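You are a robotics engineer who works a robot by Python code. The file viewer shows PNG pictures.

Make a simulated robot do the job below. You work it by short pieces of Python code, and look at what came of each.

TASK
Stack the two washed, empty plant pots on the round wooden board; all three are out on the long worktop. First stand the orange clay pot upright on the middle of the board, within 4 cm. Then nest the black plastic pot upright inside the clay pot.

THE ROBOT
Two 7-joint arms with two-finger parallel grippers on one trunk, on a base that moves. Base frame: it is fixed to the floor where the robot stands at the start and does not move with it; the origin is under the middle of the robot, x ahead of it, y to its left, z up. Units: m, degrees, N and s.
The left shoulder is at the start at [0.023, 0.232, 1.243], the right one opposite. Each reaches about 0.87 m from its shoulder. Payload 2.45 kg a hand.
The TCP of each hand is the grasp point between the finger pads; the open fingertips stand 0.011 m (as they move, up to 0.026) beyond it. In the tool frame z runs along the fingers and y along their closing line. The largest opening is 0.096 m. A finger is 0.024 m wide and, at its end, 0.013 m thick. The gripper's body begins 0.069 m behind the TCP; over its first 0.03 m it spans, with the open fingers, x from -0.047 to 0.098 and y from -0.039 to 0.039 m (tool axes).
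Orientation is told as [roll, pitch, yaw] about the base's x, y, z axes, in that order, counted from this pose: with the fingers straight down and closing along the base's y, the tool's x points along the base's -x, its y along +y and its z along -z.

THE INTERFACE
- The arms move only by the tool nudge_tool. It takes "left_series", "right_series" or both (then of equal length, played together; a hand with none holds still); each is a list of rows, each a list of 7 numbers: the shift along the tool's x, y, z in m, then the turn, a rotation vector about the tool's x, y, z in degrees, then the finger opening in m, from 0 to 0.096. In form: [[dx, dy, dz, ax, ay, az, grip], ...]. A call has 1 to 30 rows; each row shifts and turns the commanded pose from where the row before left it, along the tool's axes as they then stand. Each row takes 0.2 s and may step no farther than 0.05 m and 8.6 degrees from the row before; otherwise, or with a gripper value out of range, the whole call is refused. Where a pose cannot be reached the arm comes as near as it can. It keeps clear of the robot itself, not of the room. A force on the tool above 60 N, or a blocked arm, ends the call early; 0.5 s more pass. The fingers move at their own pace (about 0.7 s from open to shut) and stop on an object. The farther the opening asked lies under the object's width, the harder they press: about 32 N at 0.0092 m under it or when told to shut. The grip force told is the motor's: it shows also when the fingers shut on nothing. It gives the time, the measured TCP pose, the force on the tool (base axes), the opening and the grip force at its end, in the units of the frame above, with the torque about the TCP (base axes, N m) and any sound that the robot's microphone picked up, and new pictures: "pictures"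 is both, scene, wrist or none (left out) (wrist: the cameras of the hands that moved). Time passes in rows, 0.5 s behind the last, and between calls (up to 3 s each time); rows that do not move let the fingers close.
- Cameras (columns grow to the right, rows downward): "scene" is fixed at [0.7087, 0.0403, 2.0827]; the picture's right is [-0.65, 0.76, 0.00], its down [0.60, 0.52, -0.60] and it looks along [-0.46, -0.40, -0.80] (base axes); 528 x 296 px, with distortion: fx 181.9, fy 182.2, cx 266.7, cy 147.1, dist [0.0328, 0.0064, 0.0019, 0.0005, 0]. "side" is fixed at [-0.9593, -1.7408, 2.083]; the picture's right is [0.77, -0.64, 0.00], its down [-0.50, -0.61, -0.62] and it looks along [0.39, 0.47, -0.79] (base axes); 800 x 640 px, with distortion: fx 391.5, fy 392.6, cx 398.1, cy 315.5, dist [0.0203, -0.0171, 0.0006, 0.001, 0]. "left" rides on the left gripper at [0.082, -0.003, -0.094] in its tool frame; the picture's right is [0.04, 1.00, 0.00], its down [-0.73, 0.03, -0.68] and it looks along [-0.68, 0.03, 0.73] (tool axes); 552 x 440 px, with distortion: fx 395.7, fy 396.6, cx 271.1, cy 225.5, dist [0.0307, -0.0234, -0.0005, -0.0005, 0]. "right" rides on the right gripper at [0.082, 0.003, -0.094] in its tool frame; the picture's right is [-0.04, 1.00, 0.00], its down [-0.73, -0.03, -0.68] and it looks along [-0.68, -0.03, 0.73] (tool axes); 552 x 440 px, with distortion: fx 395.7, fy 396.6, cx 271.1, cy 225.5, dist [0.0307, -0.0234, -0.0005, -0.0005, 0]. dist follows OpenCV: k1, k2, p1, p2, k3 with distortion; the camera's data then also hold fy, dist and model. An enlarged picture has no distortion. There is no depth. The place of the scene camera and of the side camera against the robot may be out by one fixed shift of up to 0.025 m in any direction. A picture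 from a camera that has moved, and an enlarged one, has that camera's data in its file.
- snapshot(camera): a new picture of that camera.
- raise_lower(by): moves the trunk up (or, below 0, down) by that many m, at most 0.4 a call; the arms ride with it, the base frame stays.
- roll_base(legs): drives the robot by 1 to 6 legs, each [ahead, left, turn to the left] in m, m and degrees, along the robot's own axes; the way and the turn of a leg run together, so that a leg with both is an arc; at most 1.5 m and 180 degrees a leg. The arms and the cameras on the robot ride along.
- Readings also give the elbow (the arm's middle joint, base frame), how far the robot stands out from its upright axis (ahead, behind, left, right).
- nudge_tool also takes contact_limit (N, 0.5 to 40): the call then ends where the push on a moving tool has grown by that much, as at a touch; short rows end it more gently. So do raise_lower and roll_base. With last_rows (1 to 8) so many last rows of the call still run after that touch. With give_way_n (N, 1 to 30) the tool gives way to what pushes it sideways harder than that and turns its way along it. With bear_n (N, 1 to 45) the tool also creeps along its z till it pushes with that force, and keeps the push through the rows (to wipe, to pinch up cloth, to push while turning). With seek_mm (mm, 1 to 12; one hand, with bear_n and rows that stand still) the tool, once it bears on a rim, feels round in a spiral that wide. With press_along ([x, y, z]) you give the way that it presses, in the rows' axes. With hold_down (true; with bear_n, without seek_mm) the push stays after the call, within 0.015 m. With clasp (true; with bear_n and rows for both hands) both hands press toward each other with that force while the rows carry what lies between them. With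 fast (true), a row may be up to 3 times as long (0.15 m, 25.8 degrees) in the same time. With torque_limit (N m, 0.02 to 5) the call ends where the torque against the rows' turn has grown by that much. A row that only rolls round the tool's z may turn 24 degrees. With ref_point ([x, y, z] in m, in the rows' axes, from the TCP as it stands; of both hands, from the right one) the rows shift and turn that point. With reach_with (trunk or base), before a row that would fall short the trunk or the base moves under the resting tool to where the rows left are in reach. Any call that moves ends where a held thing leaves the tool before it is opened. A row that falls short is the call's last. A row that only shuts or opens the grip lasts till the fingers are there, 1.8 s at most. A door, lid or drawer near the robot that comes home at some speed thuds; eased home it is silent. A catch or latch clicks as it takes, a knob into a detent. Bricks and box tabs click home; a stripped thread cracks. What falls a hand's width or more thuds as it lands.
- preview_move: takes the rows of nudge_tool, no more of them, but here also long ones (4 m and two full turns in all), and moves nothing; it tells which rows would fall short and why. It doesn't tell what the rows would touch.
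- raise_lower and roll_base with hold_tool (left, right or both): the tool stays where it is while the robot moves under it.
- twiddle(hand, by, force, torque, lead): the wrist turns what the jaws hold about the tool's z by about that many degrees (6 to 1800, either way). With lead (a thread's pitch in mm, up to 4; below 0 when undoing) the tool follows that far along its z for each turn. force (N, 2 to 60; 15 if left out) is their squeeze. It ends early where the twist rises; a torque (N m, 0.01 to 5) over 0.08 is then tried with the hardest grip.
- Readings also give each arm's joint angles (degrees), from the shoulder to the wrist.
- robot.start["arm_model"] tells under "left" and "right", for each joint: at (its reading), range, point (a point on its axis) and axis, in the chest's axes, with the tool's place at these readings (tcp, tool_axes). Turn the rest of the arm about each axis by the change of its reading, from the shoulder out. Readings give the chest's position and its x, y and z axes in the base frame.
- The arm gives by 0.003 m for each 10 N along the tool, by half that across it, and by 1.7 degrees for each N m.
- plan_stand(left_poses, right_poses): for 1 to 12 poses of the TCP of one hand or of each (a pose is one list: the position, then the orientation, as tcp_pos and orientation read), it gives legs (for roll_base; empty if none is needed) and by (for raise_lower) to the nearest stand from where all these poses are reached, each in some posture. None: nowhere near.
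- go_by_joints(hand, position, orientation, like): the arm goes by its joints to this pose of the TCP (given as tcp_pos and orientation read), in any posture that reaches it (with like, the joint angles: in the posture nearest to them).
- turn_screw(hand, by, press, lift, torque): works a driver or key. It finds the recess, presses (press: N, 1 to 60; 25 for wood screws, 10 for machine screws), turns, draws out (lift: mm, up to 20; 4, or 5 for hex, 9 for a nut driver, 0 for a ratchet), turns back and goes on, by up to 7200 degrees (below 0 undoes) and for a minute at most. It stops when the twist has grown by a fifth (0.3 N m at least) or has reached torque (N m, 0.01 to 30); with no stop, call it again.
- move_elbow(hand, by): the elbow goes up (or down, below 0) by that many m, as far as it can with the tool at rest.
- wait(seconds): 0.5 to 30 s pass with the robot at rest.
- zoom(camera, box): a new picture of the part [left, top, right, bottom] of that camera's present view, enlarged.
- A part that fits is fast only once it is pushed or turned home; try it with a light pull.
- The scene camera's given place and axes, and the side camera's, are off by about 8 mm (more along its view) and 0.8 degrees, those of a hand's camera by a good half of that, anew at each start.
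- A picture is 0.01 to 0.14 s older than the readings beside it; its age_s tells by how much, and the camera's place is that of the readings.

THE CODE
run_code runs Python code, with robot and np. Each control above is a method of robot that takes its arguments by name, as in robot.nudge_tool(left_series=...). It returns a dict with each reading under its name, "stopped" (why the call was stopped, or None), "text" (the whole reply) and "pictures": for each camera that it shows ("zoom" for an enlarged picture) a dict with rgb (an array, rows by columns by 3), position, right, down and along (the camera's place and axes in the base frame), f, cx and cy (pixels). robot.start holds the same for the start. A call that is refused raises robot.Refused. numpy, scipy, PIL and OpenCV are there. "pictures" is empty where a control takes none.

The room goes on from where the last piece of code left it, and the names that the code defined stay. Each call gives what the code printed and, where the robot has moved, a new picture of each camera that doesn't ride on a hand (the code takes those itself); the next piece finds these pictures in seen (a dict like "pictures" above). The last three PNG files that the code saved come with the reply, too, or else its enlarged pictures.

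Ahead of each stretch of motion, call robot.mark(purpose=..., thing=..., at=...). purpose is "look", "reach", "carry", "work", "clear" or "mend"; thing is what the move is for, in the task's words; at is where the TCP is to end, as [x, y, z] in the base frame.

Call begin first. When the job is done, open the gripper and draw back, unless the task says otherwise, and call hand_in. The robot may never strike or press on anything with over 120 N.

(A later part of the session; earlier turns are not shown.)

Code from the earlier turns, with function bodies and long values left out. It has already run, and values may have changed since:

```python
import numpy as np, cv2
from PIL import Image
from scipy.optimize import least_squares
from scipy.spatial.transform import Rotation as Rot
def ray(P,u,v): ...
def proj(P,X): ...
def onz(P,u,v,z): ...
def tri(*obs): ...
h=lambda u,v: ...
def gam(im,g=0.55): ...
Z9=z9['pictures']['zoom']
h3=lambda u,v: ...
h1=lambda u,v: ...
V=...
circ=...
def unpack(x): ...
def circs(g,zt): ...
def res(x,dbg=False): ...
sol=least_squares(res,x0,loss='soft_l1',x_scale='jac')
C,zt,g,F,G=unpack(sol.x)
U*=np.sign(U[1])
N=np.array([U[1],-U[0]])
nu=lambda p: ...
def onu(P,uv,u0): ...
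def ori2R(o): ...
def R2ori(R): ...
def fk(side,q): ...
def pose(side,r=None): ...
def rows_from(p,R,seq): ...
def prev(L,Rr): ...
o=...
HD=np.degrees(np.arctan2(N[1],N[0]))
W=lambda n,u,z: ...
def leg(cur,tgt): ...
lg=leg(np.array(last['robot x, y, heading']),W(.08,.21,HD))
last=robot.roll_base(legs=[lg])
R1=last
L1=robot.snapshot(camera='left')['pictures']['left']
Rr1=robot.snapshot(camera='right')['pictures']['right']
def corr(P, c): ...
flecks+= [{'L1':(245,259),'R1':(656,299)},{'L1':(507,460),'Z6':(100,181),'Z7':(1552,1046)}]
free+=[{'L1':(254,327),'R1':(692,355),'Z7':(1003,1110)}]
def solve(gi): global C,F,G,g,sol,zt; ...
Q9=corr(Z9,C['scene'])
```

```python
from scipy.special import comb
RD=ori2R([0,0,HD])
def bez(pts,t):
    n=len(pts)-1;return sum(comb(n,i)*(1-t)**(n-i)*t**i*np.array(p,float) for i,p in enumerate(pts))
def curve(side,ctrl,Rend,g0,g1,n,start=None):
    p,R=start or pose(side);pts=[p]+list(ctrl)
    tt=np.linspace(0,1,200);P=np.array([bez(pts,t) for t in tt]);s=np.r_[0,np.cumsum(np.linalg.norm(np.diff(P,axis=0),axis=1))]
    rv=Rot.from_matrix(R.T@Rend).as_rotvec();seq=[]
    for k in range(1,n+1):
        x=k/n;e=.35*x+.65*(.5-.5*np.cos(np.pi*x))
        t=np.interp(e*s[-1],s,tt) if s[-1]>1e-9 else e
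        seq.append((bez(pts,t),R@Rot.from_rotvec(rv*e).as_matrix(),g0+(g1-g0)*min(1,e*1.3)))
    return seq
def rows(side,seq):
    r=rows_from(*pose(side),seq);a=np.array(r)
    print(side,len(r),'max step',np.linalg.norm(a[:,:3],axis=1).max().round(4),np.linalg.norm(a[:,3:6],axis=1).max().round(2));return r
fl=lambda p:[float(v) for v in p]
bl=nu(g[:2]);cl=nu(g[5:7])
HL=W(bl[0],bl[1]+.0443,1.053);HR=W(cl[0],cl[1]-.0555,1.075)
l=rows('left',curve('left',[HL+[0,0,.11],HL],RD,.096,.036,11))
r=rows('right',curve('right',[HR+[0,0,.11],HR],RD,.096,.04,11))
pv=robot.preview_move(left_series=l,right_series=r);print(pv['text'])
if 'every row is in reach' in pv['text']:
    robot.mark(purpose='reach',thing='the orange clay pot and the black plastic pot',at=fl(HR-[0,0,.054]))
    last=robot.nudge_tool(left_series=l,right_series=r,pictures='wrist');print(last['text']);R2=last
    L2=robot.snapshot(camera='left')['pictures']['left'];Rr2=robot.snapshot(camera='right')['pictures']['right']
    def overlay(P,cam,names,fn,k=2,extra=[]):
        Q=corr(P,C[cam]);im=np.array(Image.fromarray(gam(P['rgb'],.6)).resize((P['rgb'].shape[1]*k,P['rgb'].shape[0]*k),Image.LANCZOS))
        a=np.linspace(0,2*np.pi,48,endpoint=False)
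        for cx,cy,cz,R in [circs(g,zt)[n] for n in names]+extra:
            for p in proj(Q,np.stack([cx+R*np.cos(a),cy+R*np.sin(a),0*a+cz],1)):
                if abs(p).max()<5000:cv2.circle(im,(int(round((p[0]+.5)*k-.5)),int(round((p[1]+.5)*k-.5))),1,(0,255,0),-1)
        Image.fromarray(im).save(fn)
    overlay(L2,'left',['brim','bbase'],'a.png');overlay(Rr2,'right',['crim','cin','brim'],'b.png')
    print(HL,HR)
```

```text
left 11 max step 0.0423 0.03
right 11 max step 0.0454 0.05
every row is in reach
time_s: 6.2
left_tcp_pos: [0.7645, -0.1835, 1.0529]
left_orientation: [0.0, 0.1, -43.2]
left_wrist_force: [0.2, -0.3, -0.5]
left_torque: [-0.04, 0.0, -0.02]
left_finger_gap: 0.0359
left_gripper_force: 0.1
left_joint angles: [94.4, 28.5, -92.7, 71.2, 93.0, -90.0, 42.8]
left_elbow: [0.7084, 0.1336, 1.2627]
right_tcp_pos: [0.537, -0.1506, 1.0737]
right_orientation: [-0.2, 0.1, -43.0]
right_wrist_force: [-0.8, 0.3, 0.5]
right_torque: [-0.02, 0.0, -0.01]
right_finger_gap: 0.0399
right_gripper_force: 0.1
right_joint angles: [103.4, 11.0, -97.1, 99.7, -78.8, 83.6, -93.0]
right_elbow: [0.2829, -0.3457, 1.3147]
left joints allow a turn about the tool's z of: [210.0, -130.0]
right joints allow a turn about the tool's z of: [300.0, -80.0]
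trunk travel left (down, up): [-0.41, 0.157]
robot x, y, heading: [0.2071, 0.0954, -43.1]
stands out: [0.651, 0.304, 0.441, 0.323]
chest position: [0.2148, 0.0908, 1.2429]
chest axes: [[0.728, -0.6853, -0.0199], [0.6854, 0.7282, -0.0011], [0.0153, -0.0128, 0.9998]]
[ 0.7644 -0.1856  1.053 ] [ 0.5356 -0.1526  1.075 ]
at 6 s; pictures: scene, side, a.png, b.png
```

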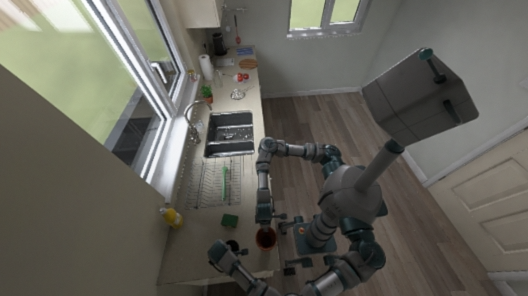

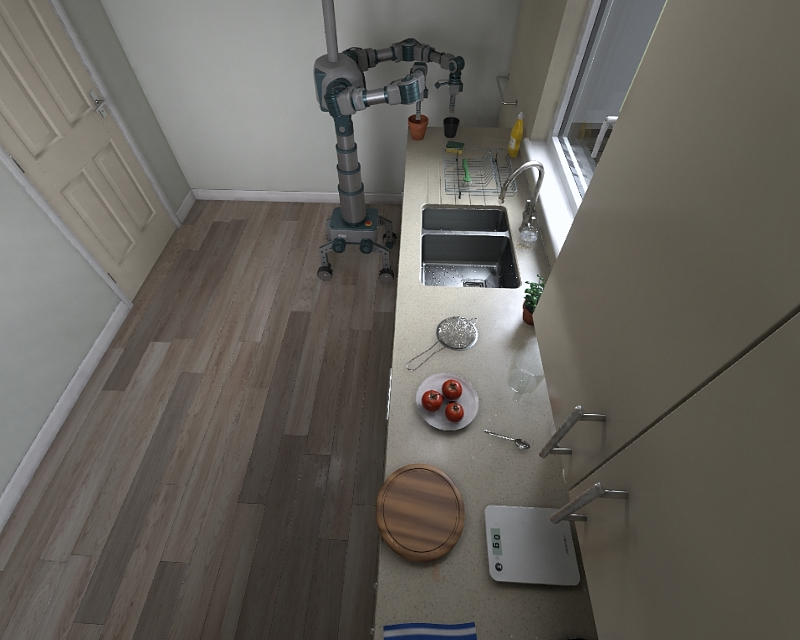

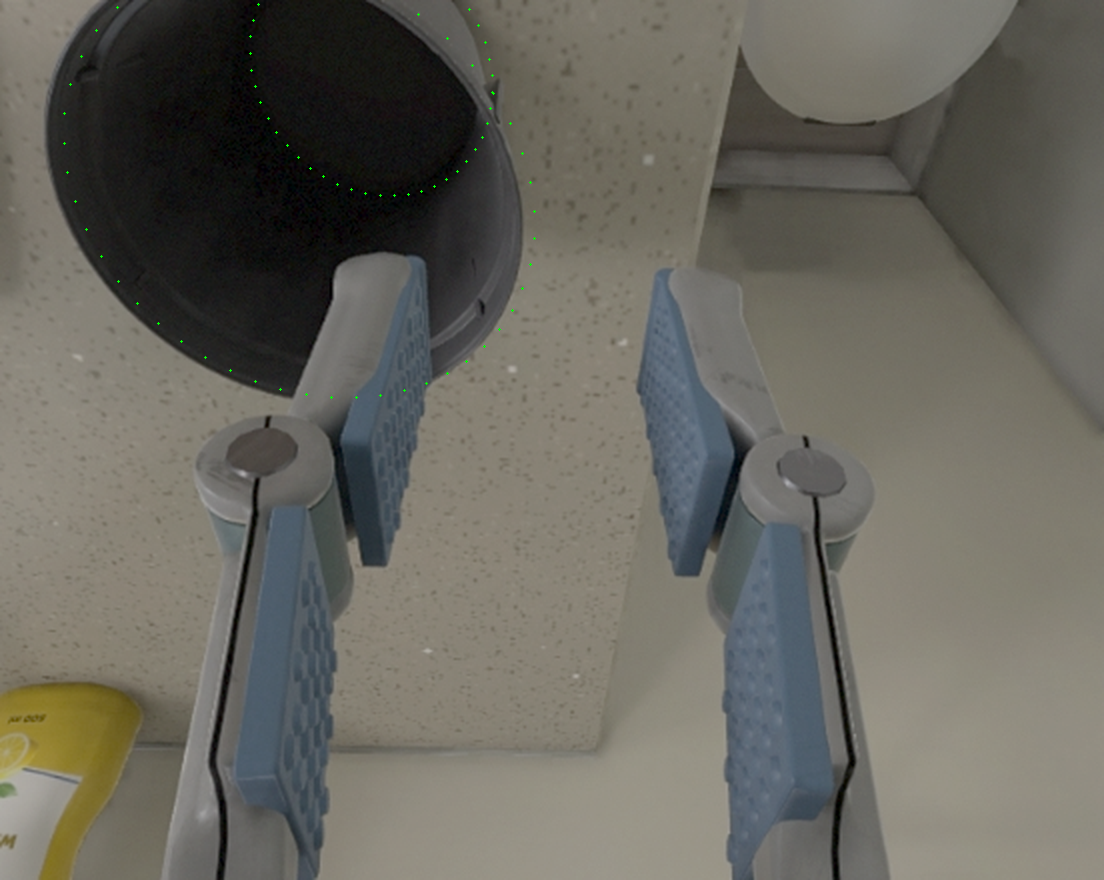

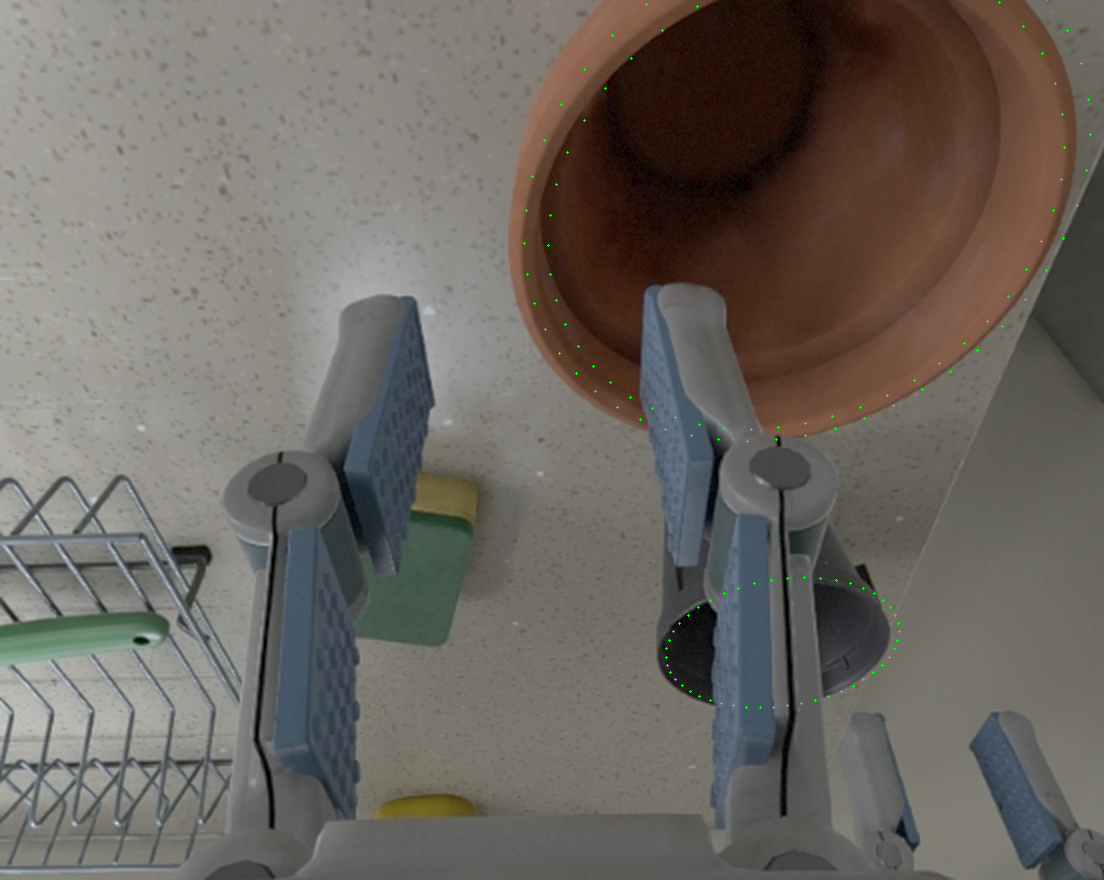

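```python
z14=robot.zoom(camera='side',box=[402,95,468,145]); Z14=z14['pictures']['zoom']
def tips(side,r,zt_):
    p,R=pose(side,r);gp=r[side+'_finger_gap']
    return np.array([p+R@[x,y*gp/2,zt_] for x in(-.012,.012) for y in(-1,1)])
def draw(P,sets,fn,k=2,gm=.6):
    im=np.array(Image.fromarray(gam(P['rgb'],gm)).resize((P['rgb'].shape[1]*k,P['rgb'].shape[0]*k),Image.LANCZOS))
    for Q,X,col in sets:
        for p in proj(Q,X):
            if abs(p).max()<5000:cv2.circle(im,(int(round((p[0]+.5)*k-.5)),int(round((p[1]+.5)*k-.5))),2,col,-1)
    if fn:Image.fromarray(im).save(fn)
    return im
def ring(cx,cy,cz,R,n=48):
    a=np.linspace(0,2*np.pi,n,endpoint=False);return np.stack([cx+R*np.cos(a),cy+R*np.sin(a),0*a+cz],1)
Q=corr(Z14,C['side'])
draw(Z14,[(Q,tips('left',R2,.025),(255,0,0)),(Q,tips('right',R2,.025),(255,0,0)),(Q,ring(*circs(g,zt)['brim']),(0,255,0)),(Q,ring(*circs(g,zt)['cin']),(0,255,0))],'a.png')
i1=draw(L1,[(L1,tips('left',R1,.011),(255,0,0)),(corr(L1,C['left']),tips('left',R1,.011),(0,255,0))],None)[240:520]
i2=draw(L2,[(L2,tips('left',R2,.025),(255,0,0)),(corr(L2,C['left']),tips('left',R2,.025),(0,255,0))],None)[200:480]
i3=draw(Rr1,[(Rr1,tips('right',R1,.011),(255,0,0)),(corr(Rr1,C['right']),tips('right',R1,.011),(0,255,0))],None)[240:520]
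i4=draw(Rr2,[(Rr2,tips('right',R2,.025),(255,0,0)),(corr(Rr2,C['right']),tips('right',R2,.025),(0,255,0))],None)[200:480]
Image.fromarray(np.vstack([i1,i2,i3,i4])).save('b.png')
```

```text
at 6 s; pictures: a.png, b.png
```

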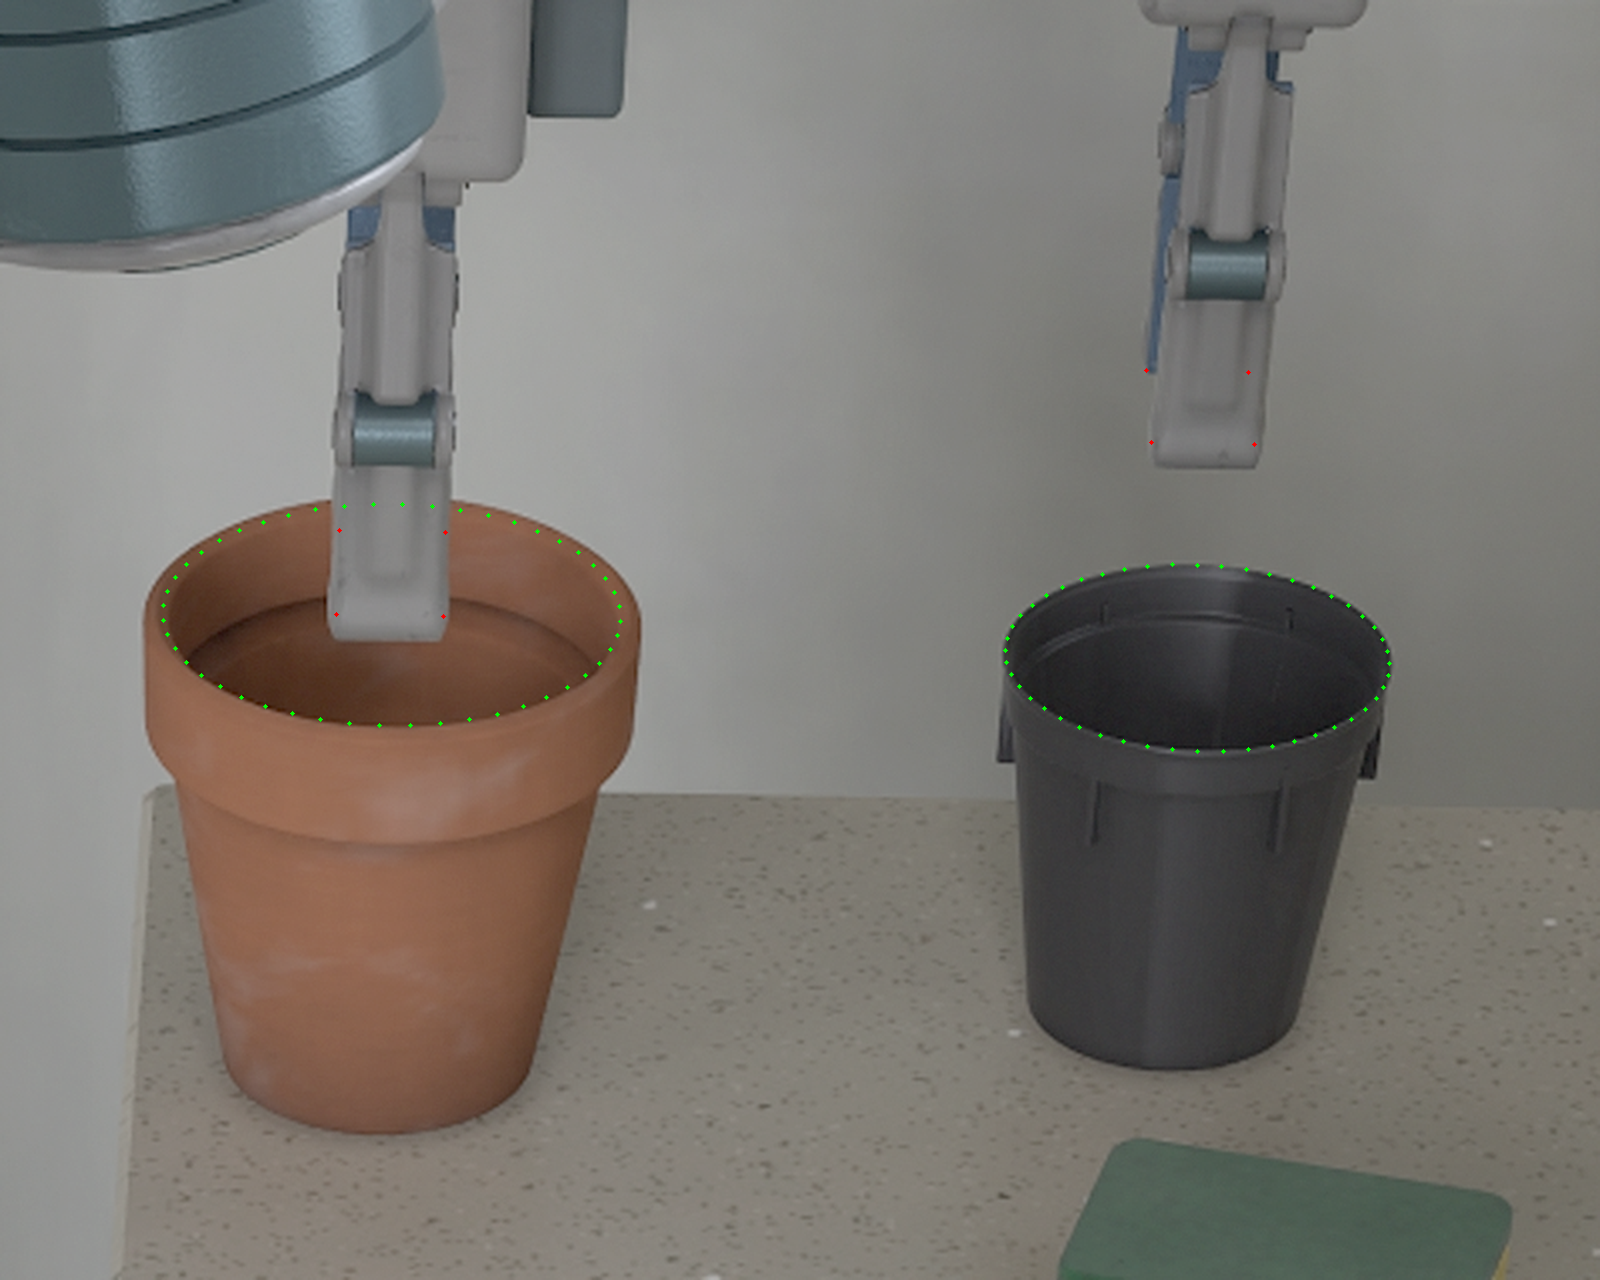

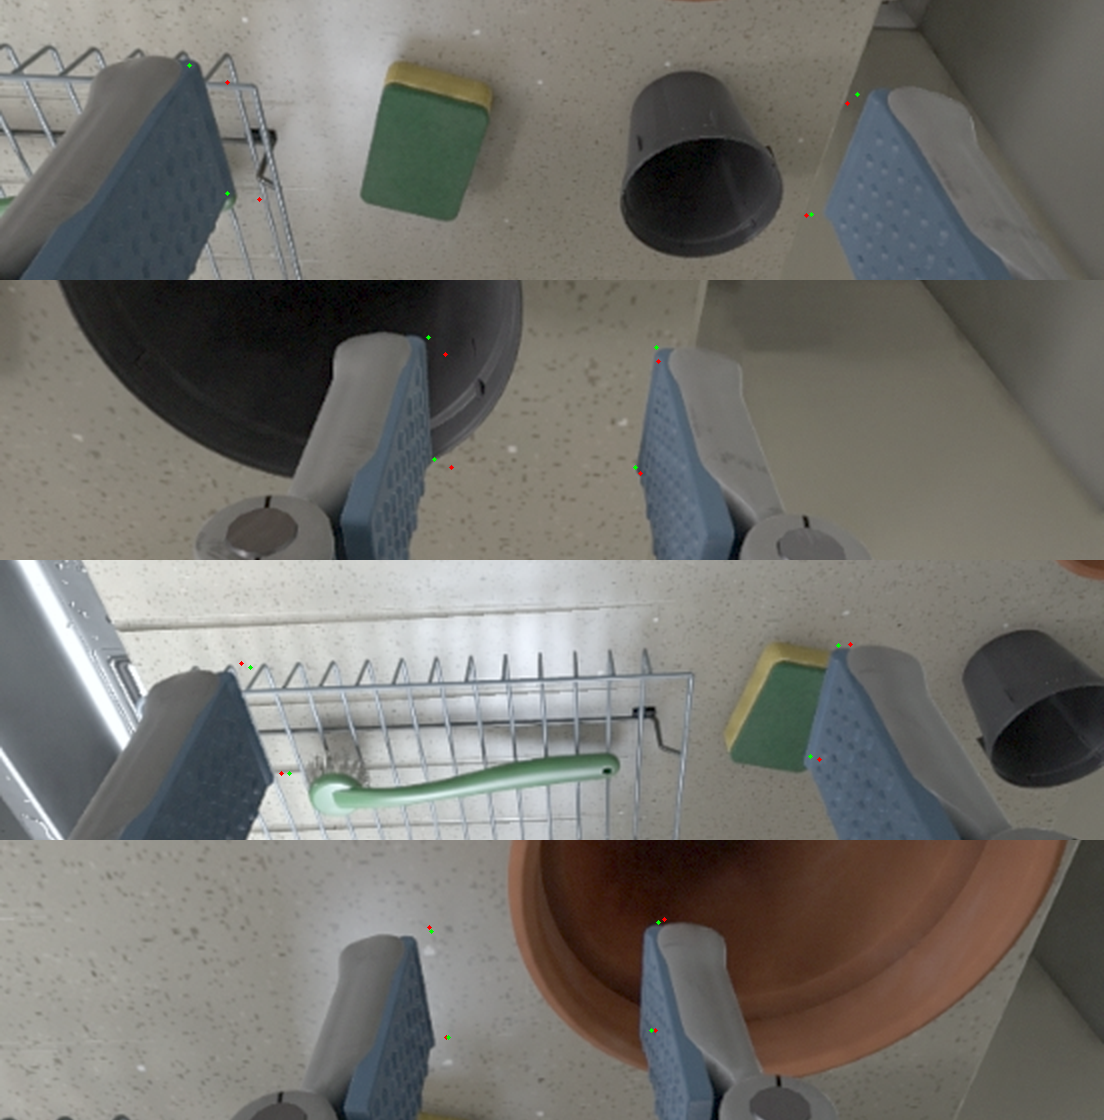

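```python
V['L2']=(L2,'left',h);V['R2']=(Rr2,'right',h);V['Z14']=(Z14,'side',h)
flecks[4].pop('R1')
flecks[1].update(R2=(430,310));flecks[2].update(R2=(447,422));flecks[3].update(R2=(540,474));flecks[7].update(Z5=(295,762),L2=(512,369))
flecks[10].update(R2=(141,428));flecks[11].update(R2=(516,623)) if False else None
flecks+=[{'L1':(801,381),'Z8':(820,487),'Z5':(386,687),'L2':(649,159),'R2':(899,519)},{'Z7':(1446,661),'L2':(623,342)}]
for k,p in(('L2',(512,369)),('L2',(649,159)),('L2',(623,342)),('R2',(899,519)),('R2',(430,310)),('R2',(447,422)),('R2',(540,474)),('R2',(141,428))):
    print(k,p,onz(corr(V[k][0],C[V[k][1]]),*h(*p),zt))
print(F)
circ['brim']['L2']=[(78,10),(52,70),(46,130),(58,200),(95,268),(160,333),(230,378),(285,396),(470,358),(510,300),(523,230),(515,165)]
circ['brim']['R2']=[(658,650),(675,688),(850,688),(889,635)]
circ['crim']['R2']=[(509,250),(525,330),(575,394),(630,425),(830,430),(920,391),(1000,325),(1058,235),(1076,140),(1060,55)]
known=[]
for k,s,ps in(('L2','left',[(432,376),(637,388),(425,258),(655,271)]),('R2','right',[(434,404),(640,394),(416,297),(644,287)])):
    for X,p in zip(tips(s,R2,.025),ps):known.append((k,X,p))
known.append(('Z14',tips('left',R2,.025)[3],(1147,373)))
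res0=res
def res(x,dbg=False):
    r=res0(x,dbg);Cc=unpack(x)[0];e=[]
    for k,X,p in known:e+=list((proj(corr(V[k][0],Cc[V[k][1]]),X)[0]-V[k][2](*p))/1.5)
    if dbg:print('known',np.round(e,1))
    return np.r_[r,e]
flecks[-2].pop('R2') if np.linalg.norm(onz(corr(Rr2,C['right']),*h(899,519),zt)[:2]-[.803,-.172])>.015 else None
solve(g)
print(nu(g[:3]),nu(g[5:8]),nu(g[11:13]));print(nu(pose('left')[0]),nu(pose('right')[0]))
```

```text
L2 (512, 369) [ 0.8327 -0.2545  0.9079]
L2 (649, 159) [ 0.8016 -0.1723  0.9079]
L2 (623, 342) [ 0.8492 -0.2167  0.9079]
R2 (899, 519) [ 0.8017 -0.1734  0.9079]
R2 (430, 310) [ 0.5633 -0.2412  0.9079]
R2 (447, 422) [ 0.6046 -0.2805  0.9079]
R2 (540, 474) [ 0.6557 -0.2746  0.9079]
R2 (141, 428) [ 0.5118 -0.3773  0.9079]
[[ 0.5538 -0.2546]
 [ 0.5647 -0.2389]
 [ 0.6065 -0.2776]
 [ 0.6568 -0.2716]
 [ 0.6975 -0.204 ]
 [ 0.6733 -0.1017]
 [ 0.4611 -0.1674]
 [ 0.8334 -0.2522]
 [-0.5343 -1.5838]
 [-0.4688 -1.5928]
 [ 0.5133 -0.3746]
 [ 0.7305 -0.3658]]
R1 (864, 217) [1.5086 0.4631]
R1 (845, 293) [1.7455 0.207 ]
Z5 (295, 762) [-53.0322 -15.1544]
brim Z8 [ 0.1 -0.3  0.4  1.3  0.8  0.4  0.4  0.  -0.5 -0.3  0.1]
brim Z9 [ 0.4 -0.4 -0.6 -0.3 -0.3  0.4 -0.1  0.4  0.3  0.8 -0. ]
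brim Z7 [ 0.2 -1.  -0.4  0.5  1.1  0.1  0.4]
brim Z5 [-0.6 -1.  -0.4]
brim L1 [-0.6 -1.7 -0.   0.2 -0.9 -0.3]
brim R1 [ 0.  -0.1 -1.6]
brim L2 [ 1.4  0.5 -0.  -0.  -0.5 -1.   0.1  0.5  1.1  0.4 -0.1  0.1]
brim R2 [ 0.5 -0.3  0.2 -1.2]
bbase Z8 [-0.3  0.1  0.5  0.4  0.3 -0.  -0.2]
bbase Z7 [ 0.6  0.5 -0.1 -0.7 -0.2]
bbase L1 [ 0.1 -0.7 -0.5]
crim Z4 [-0.4 -0.3 -0.2 -0.3  0.2  0.3  0.5  0.2]
crim Z5 [ 0.  -1.  -1.3 -0.8  0.2]
crim Z7 [-1.2  0.4  1.4  1.4  1.2 -0.6 -1.1]
crim Z6 [-0.3  0.3  0.   0.1  1.1 -0.3 -0.2]
crim L1 [-0.6 -0.2 -0.6 -0.3  0.   0.2  0.4]
crim R2 [-0.2  0.7  0.7 -0.1 -0.4  0.5  0.8  0.7 -0.1 -0.2]
cin Z4 [-0.8  0.2  0.4 -0.1 -0.1 -0.2 -0.6 -1.2 -1.2]
cin Z5 [ 0.3  0.9  0.6 -0.1 -0.3]
cin Z7 [-1.3 -0.1  0.3  0.5  0.7  1.4  0. ]
cbase Z4 [-0.3 -0.3 -0.3  0.   0.1  0.5]
cbase Z5 [ 0.1  0.1 -0.  -0.4 -0.3]
cbase Z7 [ 0.1  0.3  0.2 -0.3  0.6]
groove Z3 [ 1.   0.   0.2 -0.9 -0.8 -1.2  0.9 -0.2]
groove Z12 [0.6 0. ]
known [ 0.5  1.5 -0.5  0.2  0.4 -0.1  0.  -1.   0.7 -0.6 -0.5  0.3  0.3 -0.
 -0.2  0.2 -0.  -0.1]
{'left': array([ 0.0015,  0.0004,  0.0093,  0.0011,  0.0039, -0.0066]), 'right': array([ 0.0037, -0.0012, -0.0046, -0.0033, -0.007 ,  0.0065]), 'scene': array([ 0.0131,  0.0009, -0.0086, -0.014 , -0.0027,  0.0101]), 'side': array([ 0.0118,  0.0116,  0.0001,  0.0007,  0.0072, -0.0131])} 0.9097683293360511 [ 0.7322 -0.219   0.9933  0.0449  0.0327  0.5723 -0.1127  1.0158  0.0578
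  0.0529  0.0365 -0.7497 -1.5819  0.1022] [ 0.0114  0.0049 -0.0035]
[0.0006 0.0004 0.0004 0.0006 0.0002 0.0003 0.0004 0.0003 0.0007 0.0003
 0.0003 0.0003 0.0029 0.0038 0.0004]
[0.6844 0.3402 0.9933] [0.495  0.3086 1.0158] [ 0.5329 -1.6674]
[0.6837 0.3882 1.0529] [0.4951 0.2568 1.0737]
at 6 s; pictures: none, as the robot has not moved
```

```python
flecks[7].pop('Z5')
bl=nu(g[:2]);cl=nu(g[5:7])
GL=W(bl[0],bl[1]+.0435,1.009);GR=W(cl[0],cl[1]-.0543,1.022)
l=rows('left',curve('left',[GL],RD,.036,.022,5));r=rows('right',curve('right',[GR],RD,.04,.028,5))
l+=[[0]*6+[.012],[0]*6+[0.],[0]*6+[0.]];r+=[[0]*6+[.016],[0]*6+[0.],[0]*6+[0.]]
robot.mark(purpose='reach',thing='the orange clay pot and the black plastic pot',at=fl(GR))
last=robot.nudge_tool(left_series=l,right_series=r,pictures='wrist');print(last['text']);R3=last
print(GL,GR)
L3=robot.snapshot(camera='left')['pictures']['left'];Rr3=robot.snapshot(camera='right')['pictures']['right']
overlay(L3,'left',['brim','bbase'],'a.png');overlay(Rr3,'right',['crim','cin','brim'],'b.png')
Z=robot.zoom(camera='side',box=[402,95,468,145])['pictures']['zoom'];Q=corr(Z,C['side'])
_=draw(Z,[(Q,tips('left',R3,.026),(255,0,0)),(Q,tips('right',R3,.026),(255,0,0)),(Q,ring(*circs(g,zt)['brim']),(0,255,0)),(Q,ring(*circs(g,zt)['cin']),(0,255,0))],'c.png')
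```

```text
left 5 max step 0.012 0.04
right 5 max step 0.014 0.06
time_s: 8.7
left_tcp_pos: [0.7619, -0.1865, 1.011]
left_orientation: [-0.6, -0.1, -43.2]
left_wrist_force: [0.9, 0.9, 1.5]
left_mean force: [0.04, -0.23, 1.27]
left_torque: [-0.11, 0.12, 0.0]
left_finger_gap: 0.0052
left_gripper_force: 30.6
left_joint angles: [90.9, 27.9, -94.5, 70.7, 91.8, -85.3, 42.8]
left_elbow: [0.7034, 0.1254, 1.2448]
right_tcp_pos: [0.534, -0.1531, 1.0255]
right_orientation: [0.3, 0.2, -42.9]
right_wrist_force: [0.5, -0.7, 0.1]
right_mean force: [0.45, -0.33, -0.14]
right_torque: [0.07, -0.1, -0.05]
right_finger_gap: 0.0084
right_gripper_force: 31.6
right_joint angles: [98.8, 11.3, -100.7, 100.6, -84.1, 79.3, -92.2]
right_elbow: [0.2863, -0.3505, 1.2876]
left joints allow a turn about the tool's z of: [210.0, -130.0]
right joints allow a turn about the tool's z of: [270.0, -80.0]
trunk travel left (down, up): [-0.41, 0.157]
robot x, y, heading: [0.2071, 0.0954, -43.1]
stands out: [0.652, 0.304, 0.439, 0.327]
chest position: [0.2134, 0.0921, 1.2449]
chest axes: [[0.728, -0.6853, -0.0194], [0.6854, 0.7282, -0.0011], [0.0149, -0.0125, 0.9998]]
[ 0.762  -0.1872  1.009 ] [ 0.5352 -0.1523  1.022 ]
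at 9 s; pictures: scene, side, a.png, b.png, c.png
```

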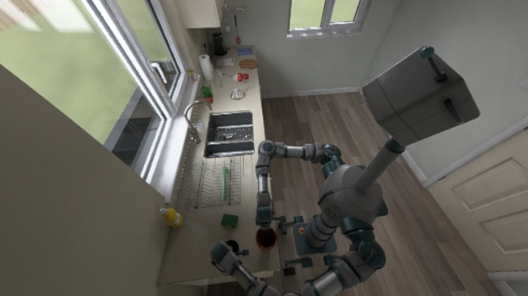

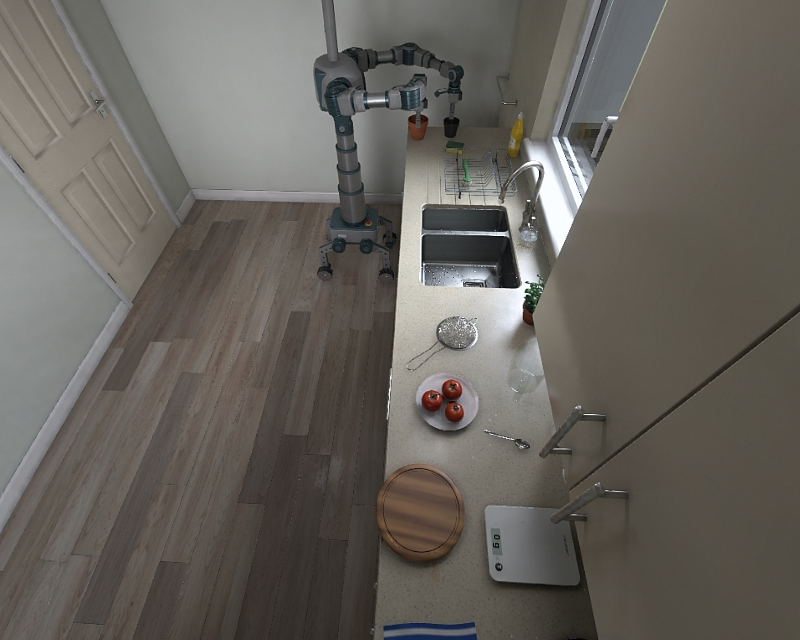

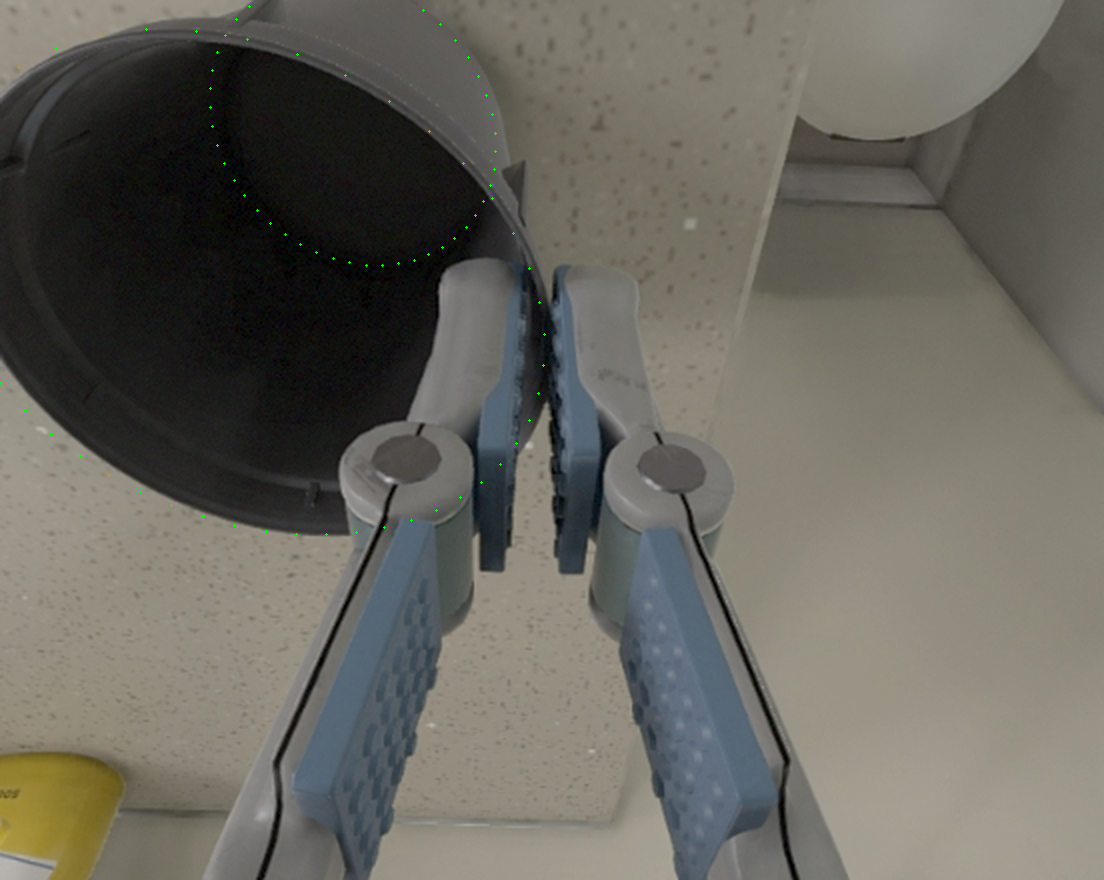

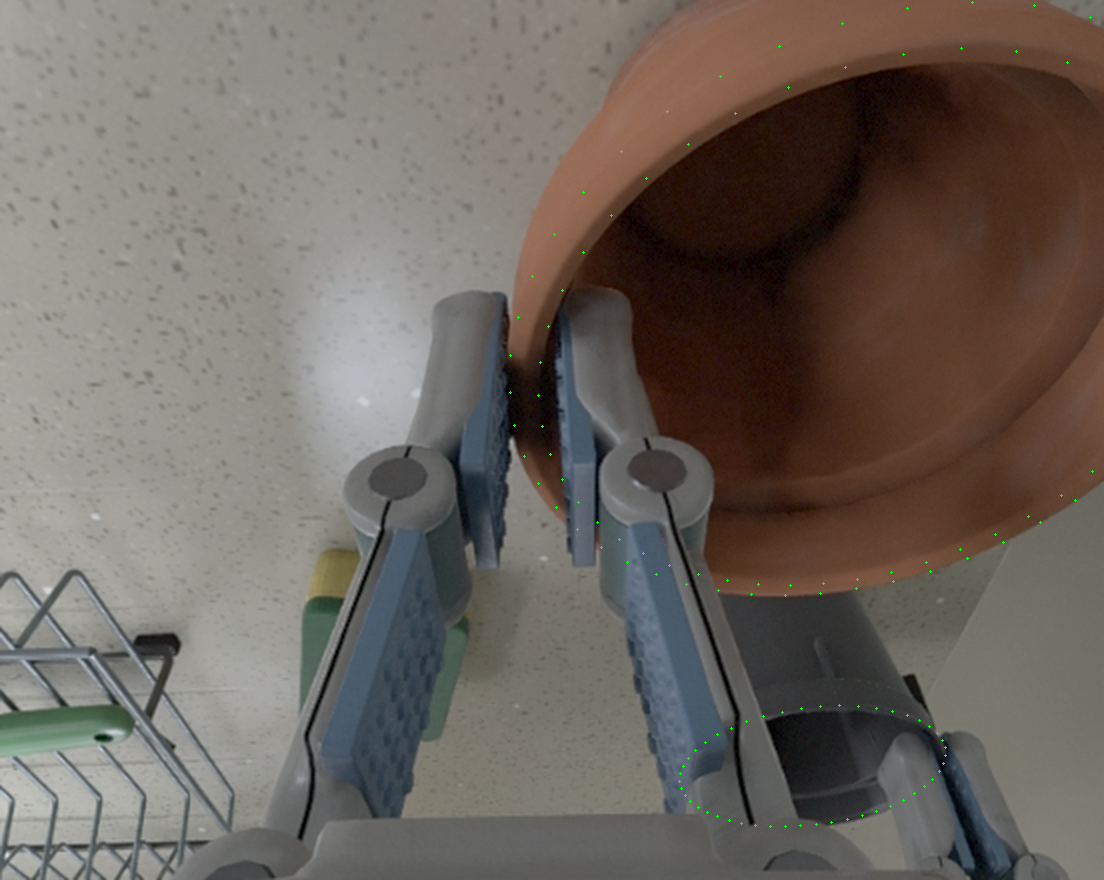

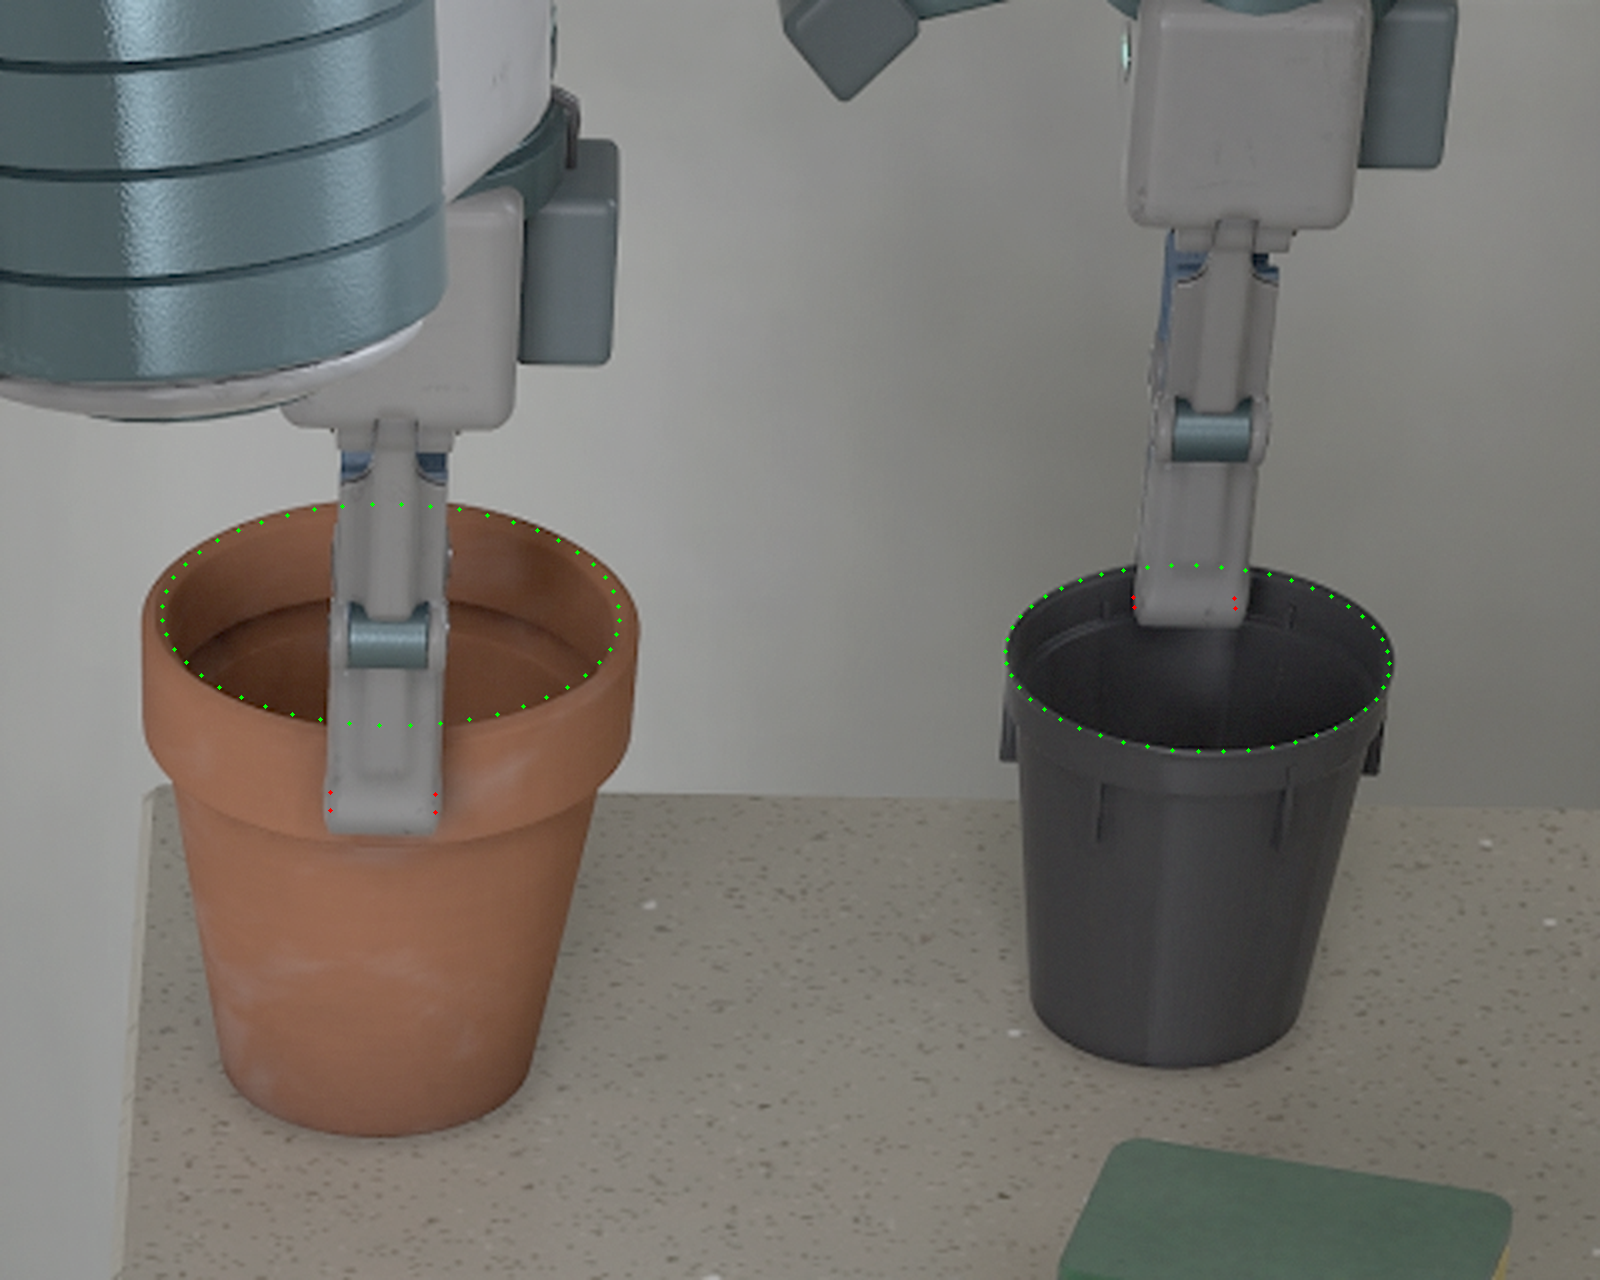

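```python
rb=nu(np.array(last['robot x, y, heading']));print(rb)
CL=W(rb[0]+.47,rb[1]+.08,1.17);CR=W(rb[0]+.473,rb[1]-.25,1.155)
pl,pr=pose('left')[0],pose('right')[0]
l=rows('left',curve('left',[pl+[0,0,.1],pl+[0,0,.16],CL],RD,0,0,14));r=rows('right',curve('right',[pr+[0,0,.1],pr+[0,0,.14],CR],RD,0,0,14))
pv=robot.preview_move(left_series=l,right_series=r);print(pv['text'])
if 'every row is in reach' in pv['text']:
    bd=nu(g[11:13])
    robot.mark(purpose='carry',thing='the orange clay pot and the black plastic pot',at=fl(W(bd[0],bd[1]-.054,1.043)))
    last=robot.nudge_tool(left_series=l,right_series=r,pictures='wrist');print(last['text']);R4=last
    L4=robot.snapshot(camera='left')['pictures']['left'];Rr4=robot.snapshot(camera='right')['pictures']['right']
    draw(L4,[],'a.png');draw(Rr4,[],'b.png')
    Z15=robot.zoom(camera='side',box=[390,70,480,142])['pictures']['zoom'];_=draw(Z15,[],'c.png')
```

```text
[  0.0861   0.2111 -43.1   ]
left 14 max step 0.0262 0.06
right 14 max step 0.0374 0.04
every row is in reach
time_s: 10.9
left_tcp_pos: [0.7203, -0.1854, 1.1457]
left_orientation: [0.4, 0.0, -42.6]
left_wrist_force: [-0.2, 1.2, -0.2]
left_torque: [-0.02, -0.02, 0.02]
left_finger_gap: 0.0045
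left_gripper_force: 30.2
left_joint angles: [102.9, 27.7, -90.2, 76.9, 98.8, -97.7, 50.4]
left_elbow: [0.6991, 0.1321, 1.3117]
right_tcp_pos: [0.4674, -0.2612, 1.1532]
right_orientation: [-0.3, 0.1, -43.3]
right_wrist_force: [0.2, 0.3, 0.1]
right_torque: [0.01, 0.02, 0.01]
right_finger_gap: 0.0
right_gripper_force: 26.0
right_joint angles: [109.6, 30.3, -92.8, 105.5, -72.9, 92.3, -104.9]
right_elbow: [0.1822, -0.3981, 1.3415]
left joints allow a turn about the tool's z of: [220.0, -120.0]
right joints allow a turn about the tool's z of: [300.0, -70.0]
trunk travel left (down, up): [-0.411, 0.156]
robot x, y, heading: [0.2071, 0.0955, -43.1]
stands out: [0.619, 0.304, 0.434, 0.441]
chest position: [0.2138, 0.09, 1.243]
chest axes: [[0.7279, -0.6853, -0.0202], [0.6855, 0.7281, -0.0003], [0.0149, -0.0137, 0.9998]]
stopped in row 8 (right hand): the held thing left the tool; the commanded pose is now the measured one
at 11 s; pictures: scene, side, a.png, b.png, c.png
```

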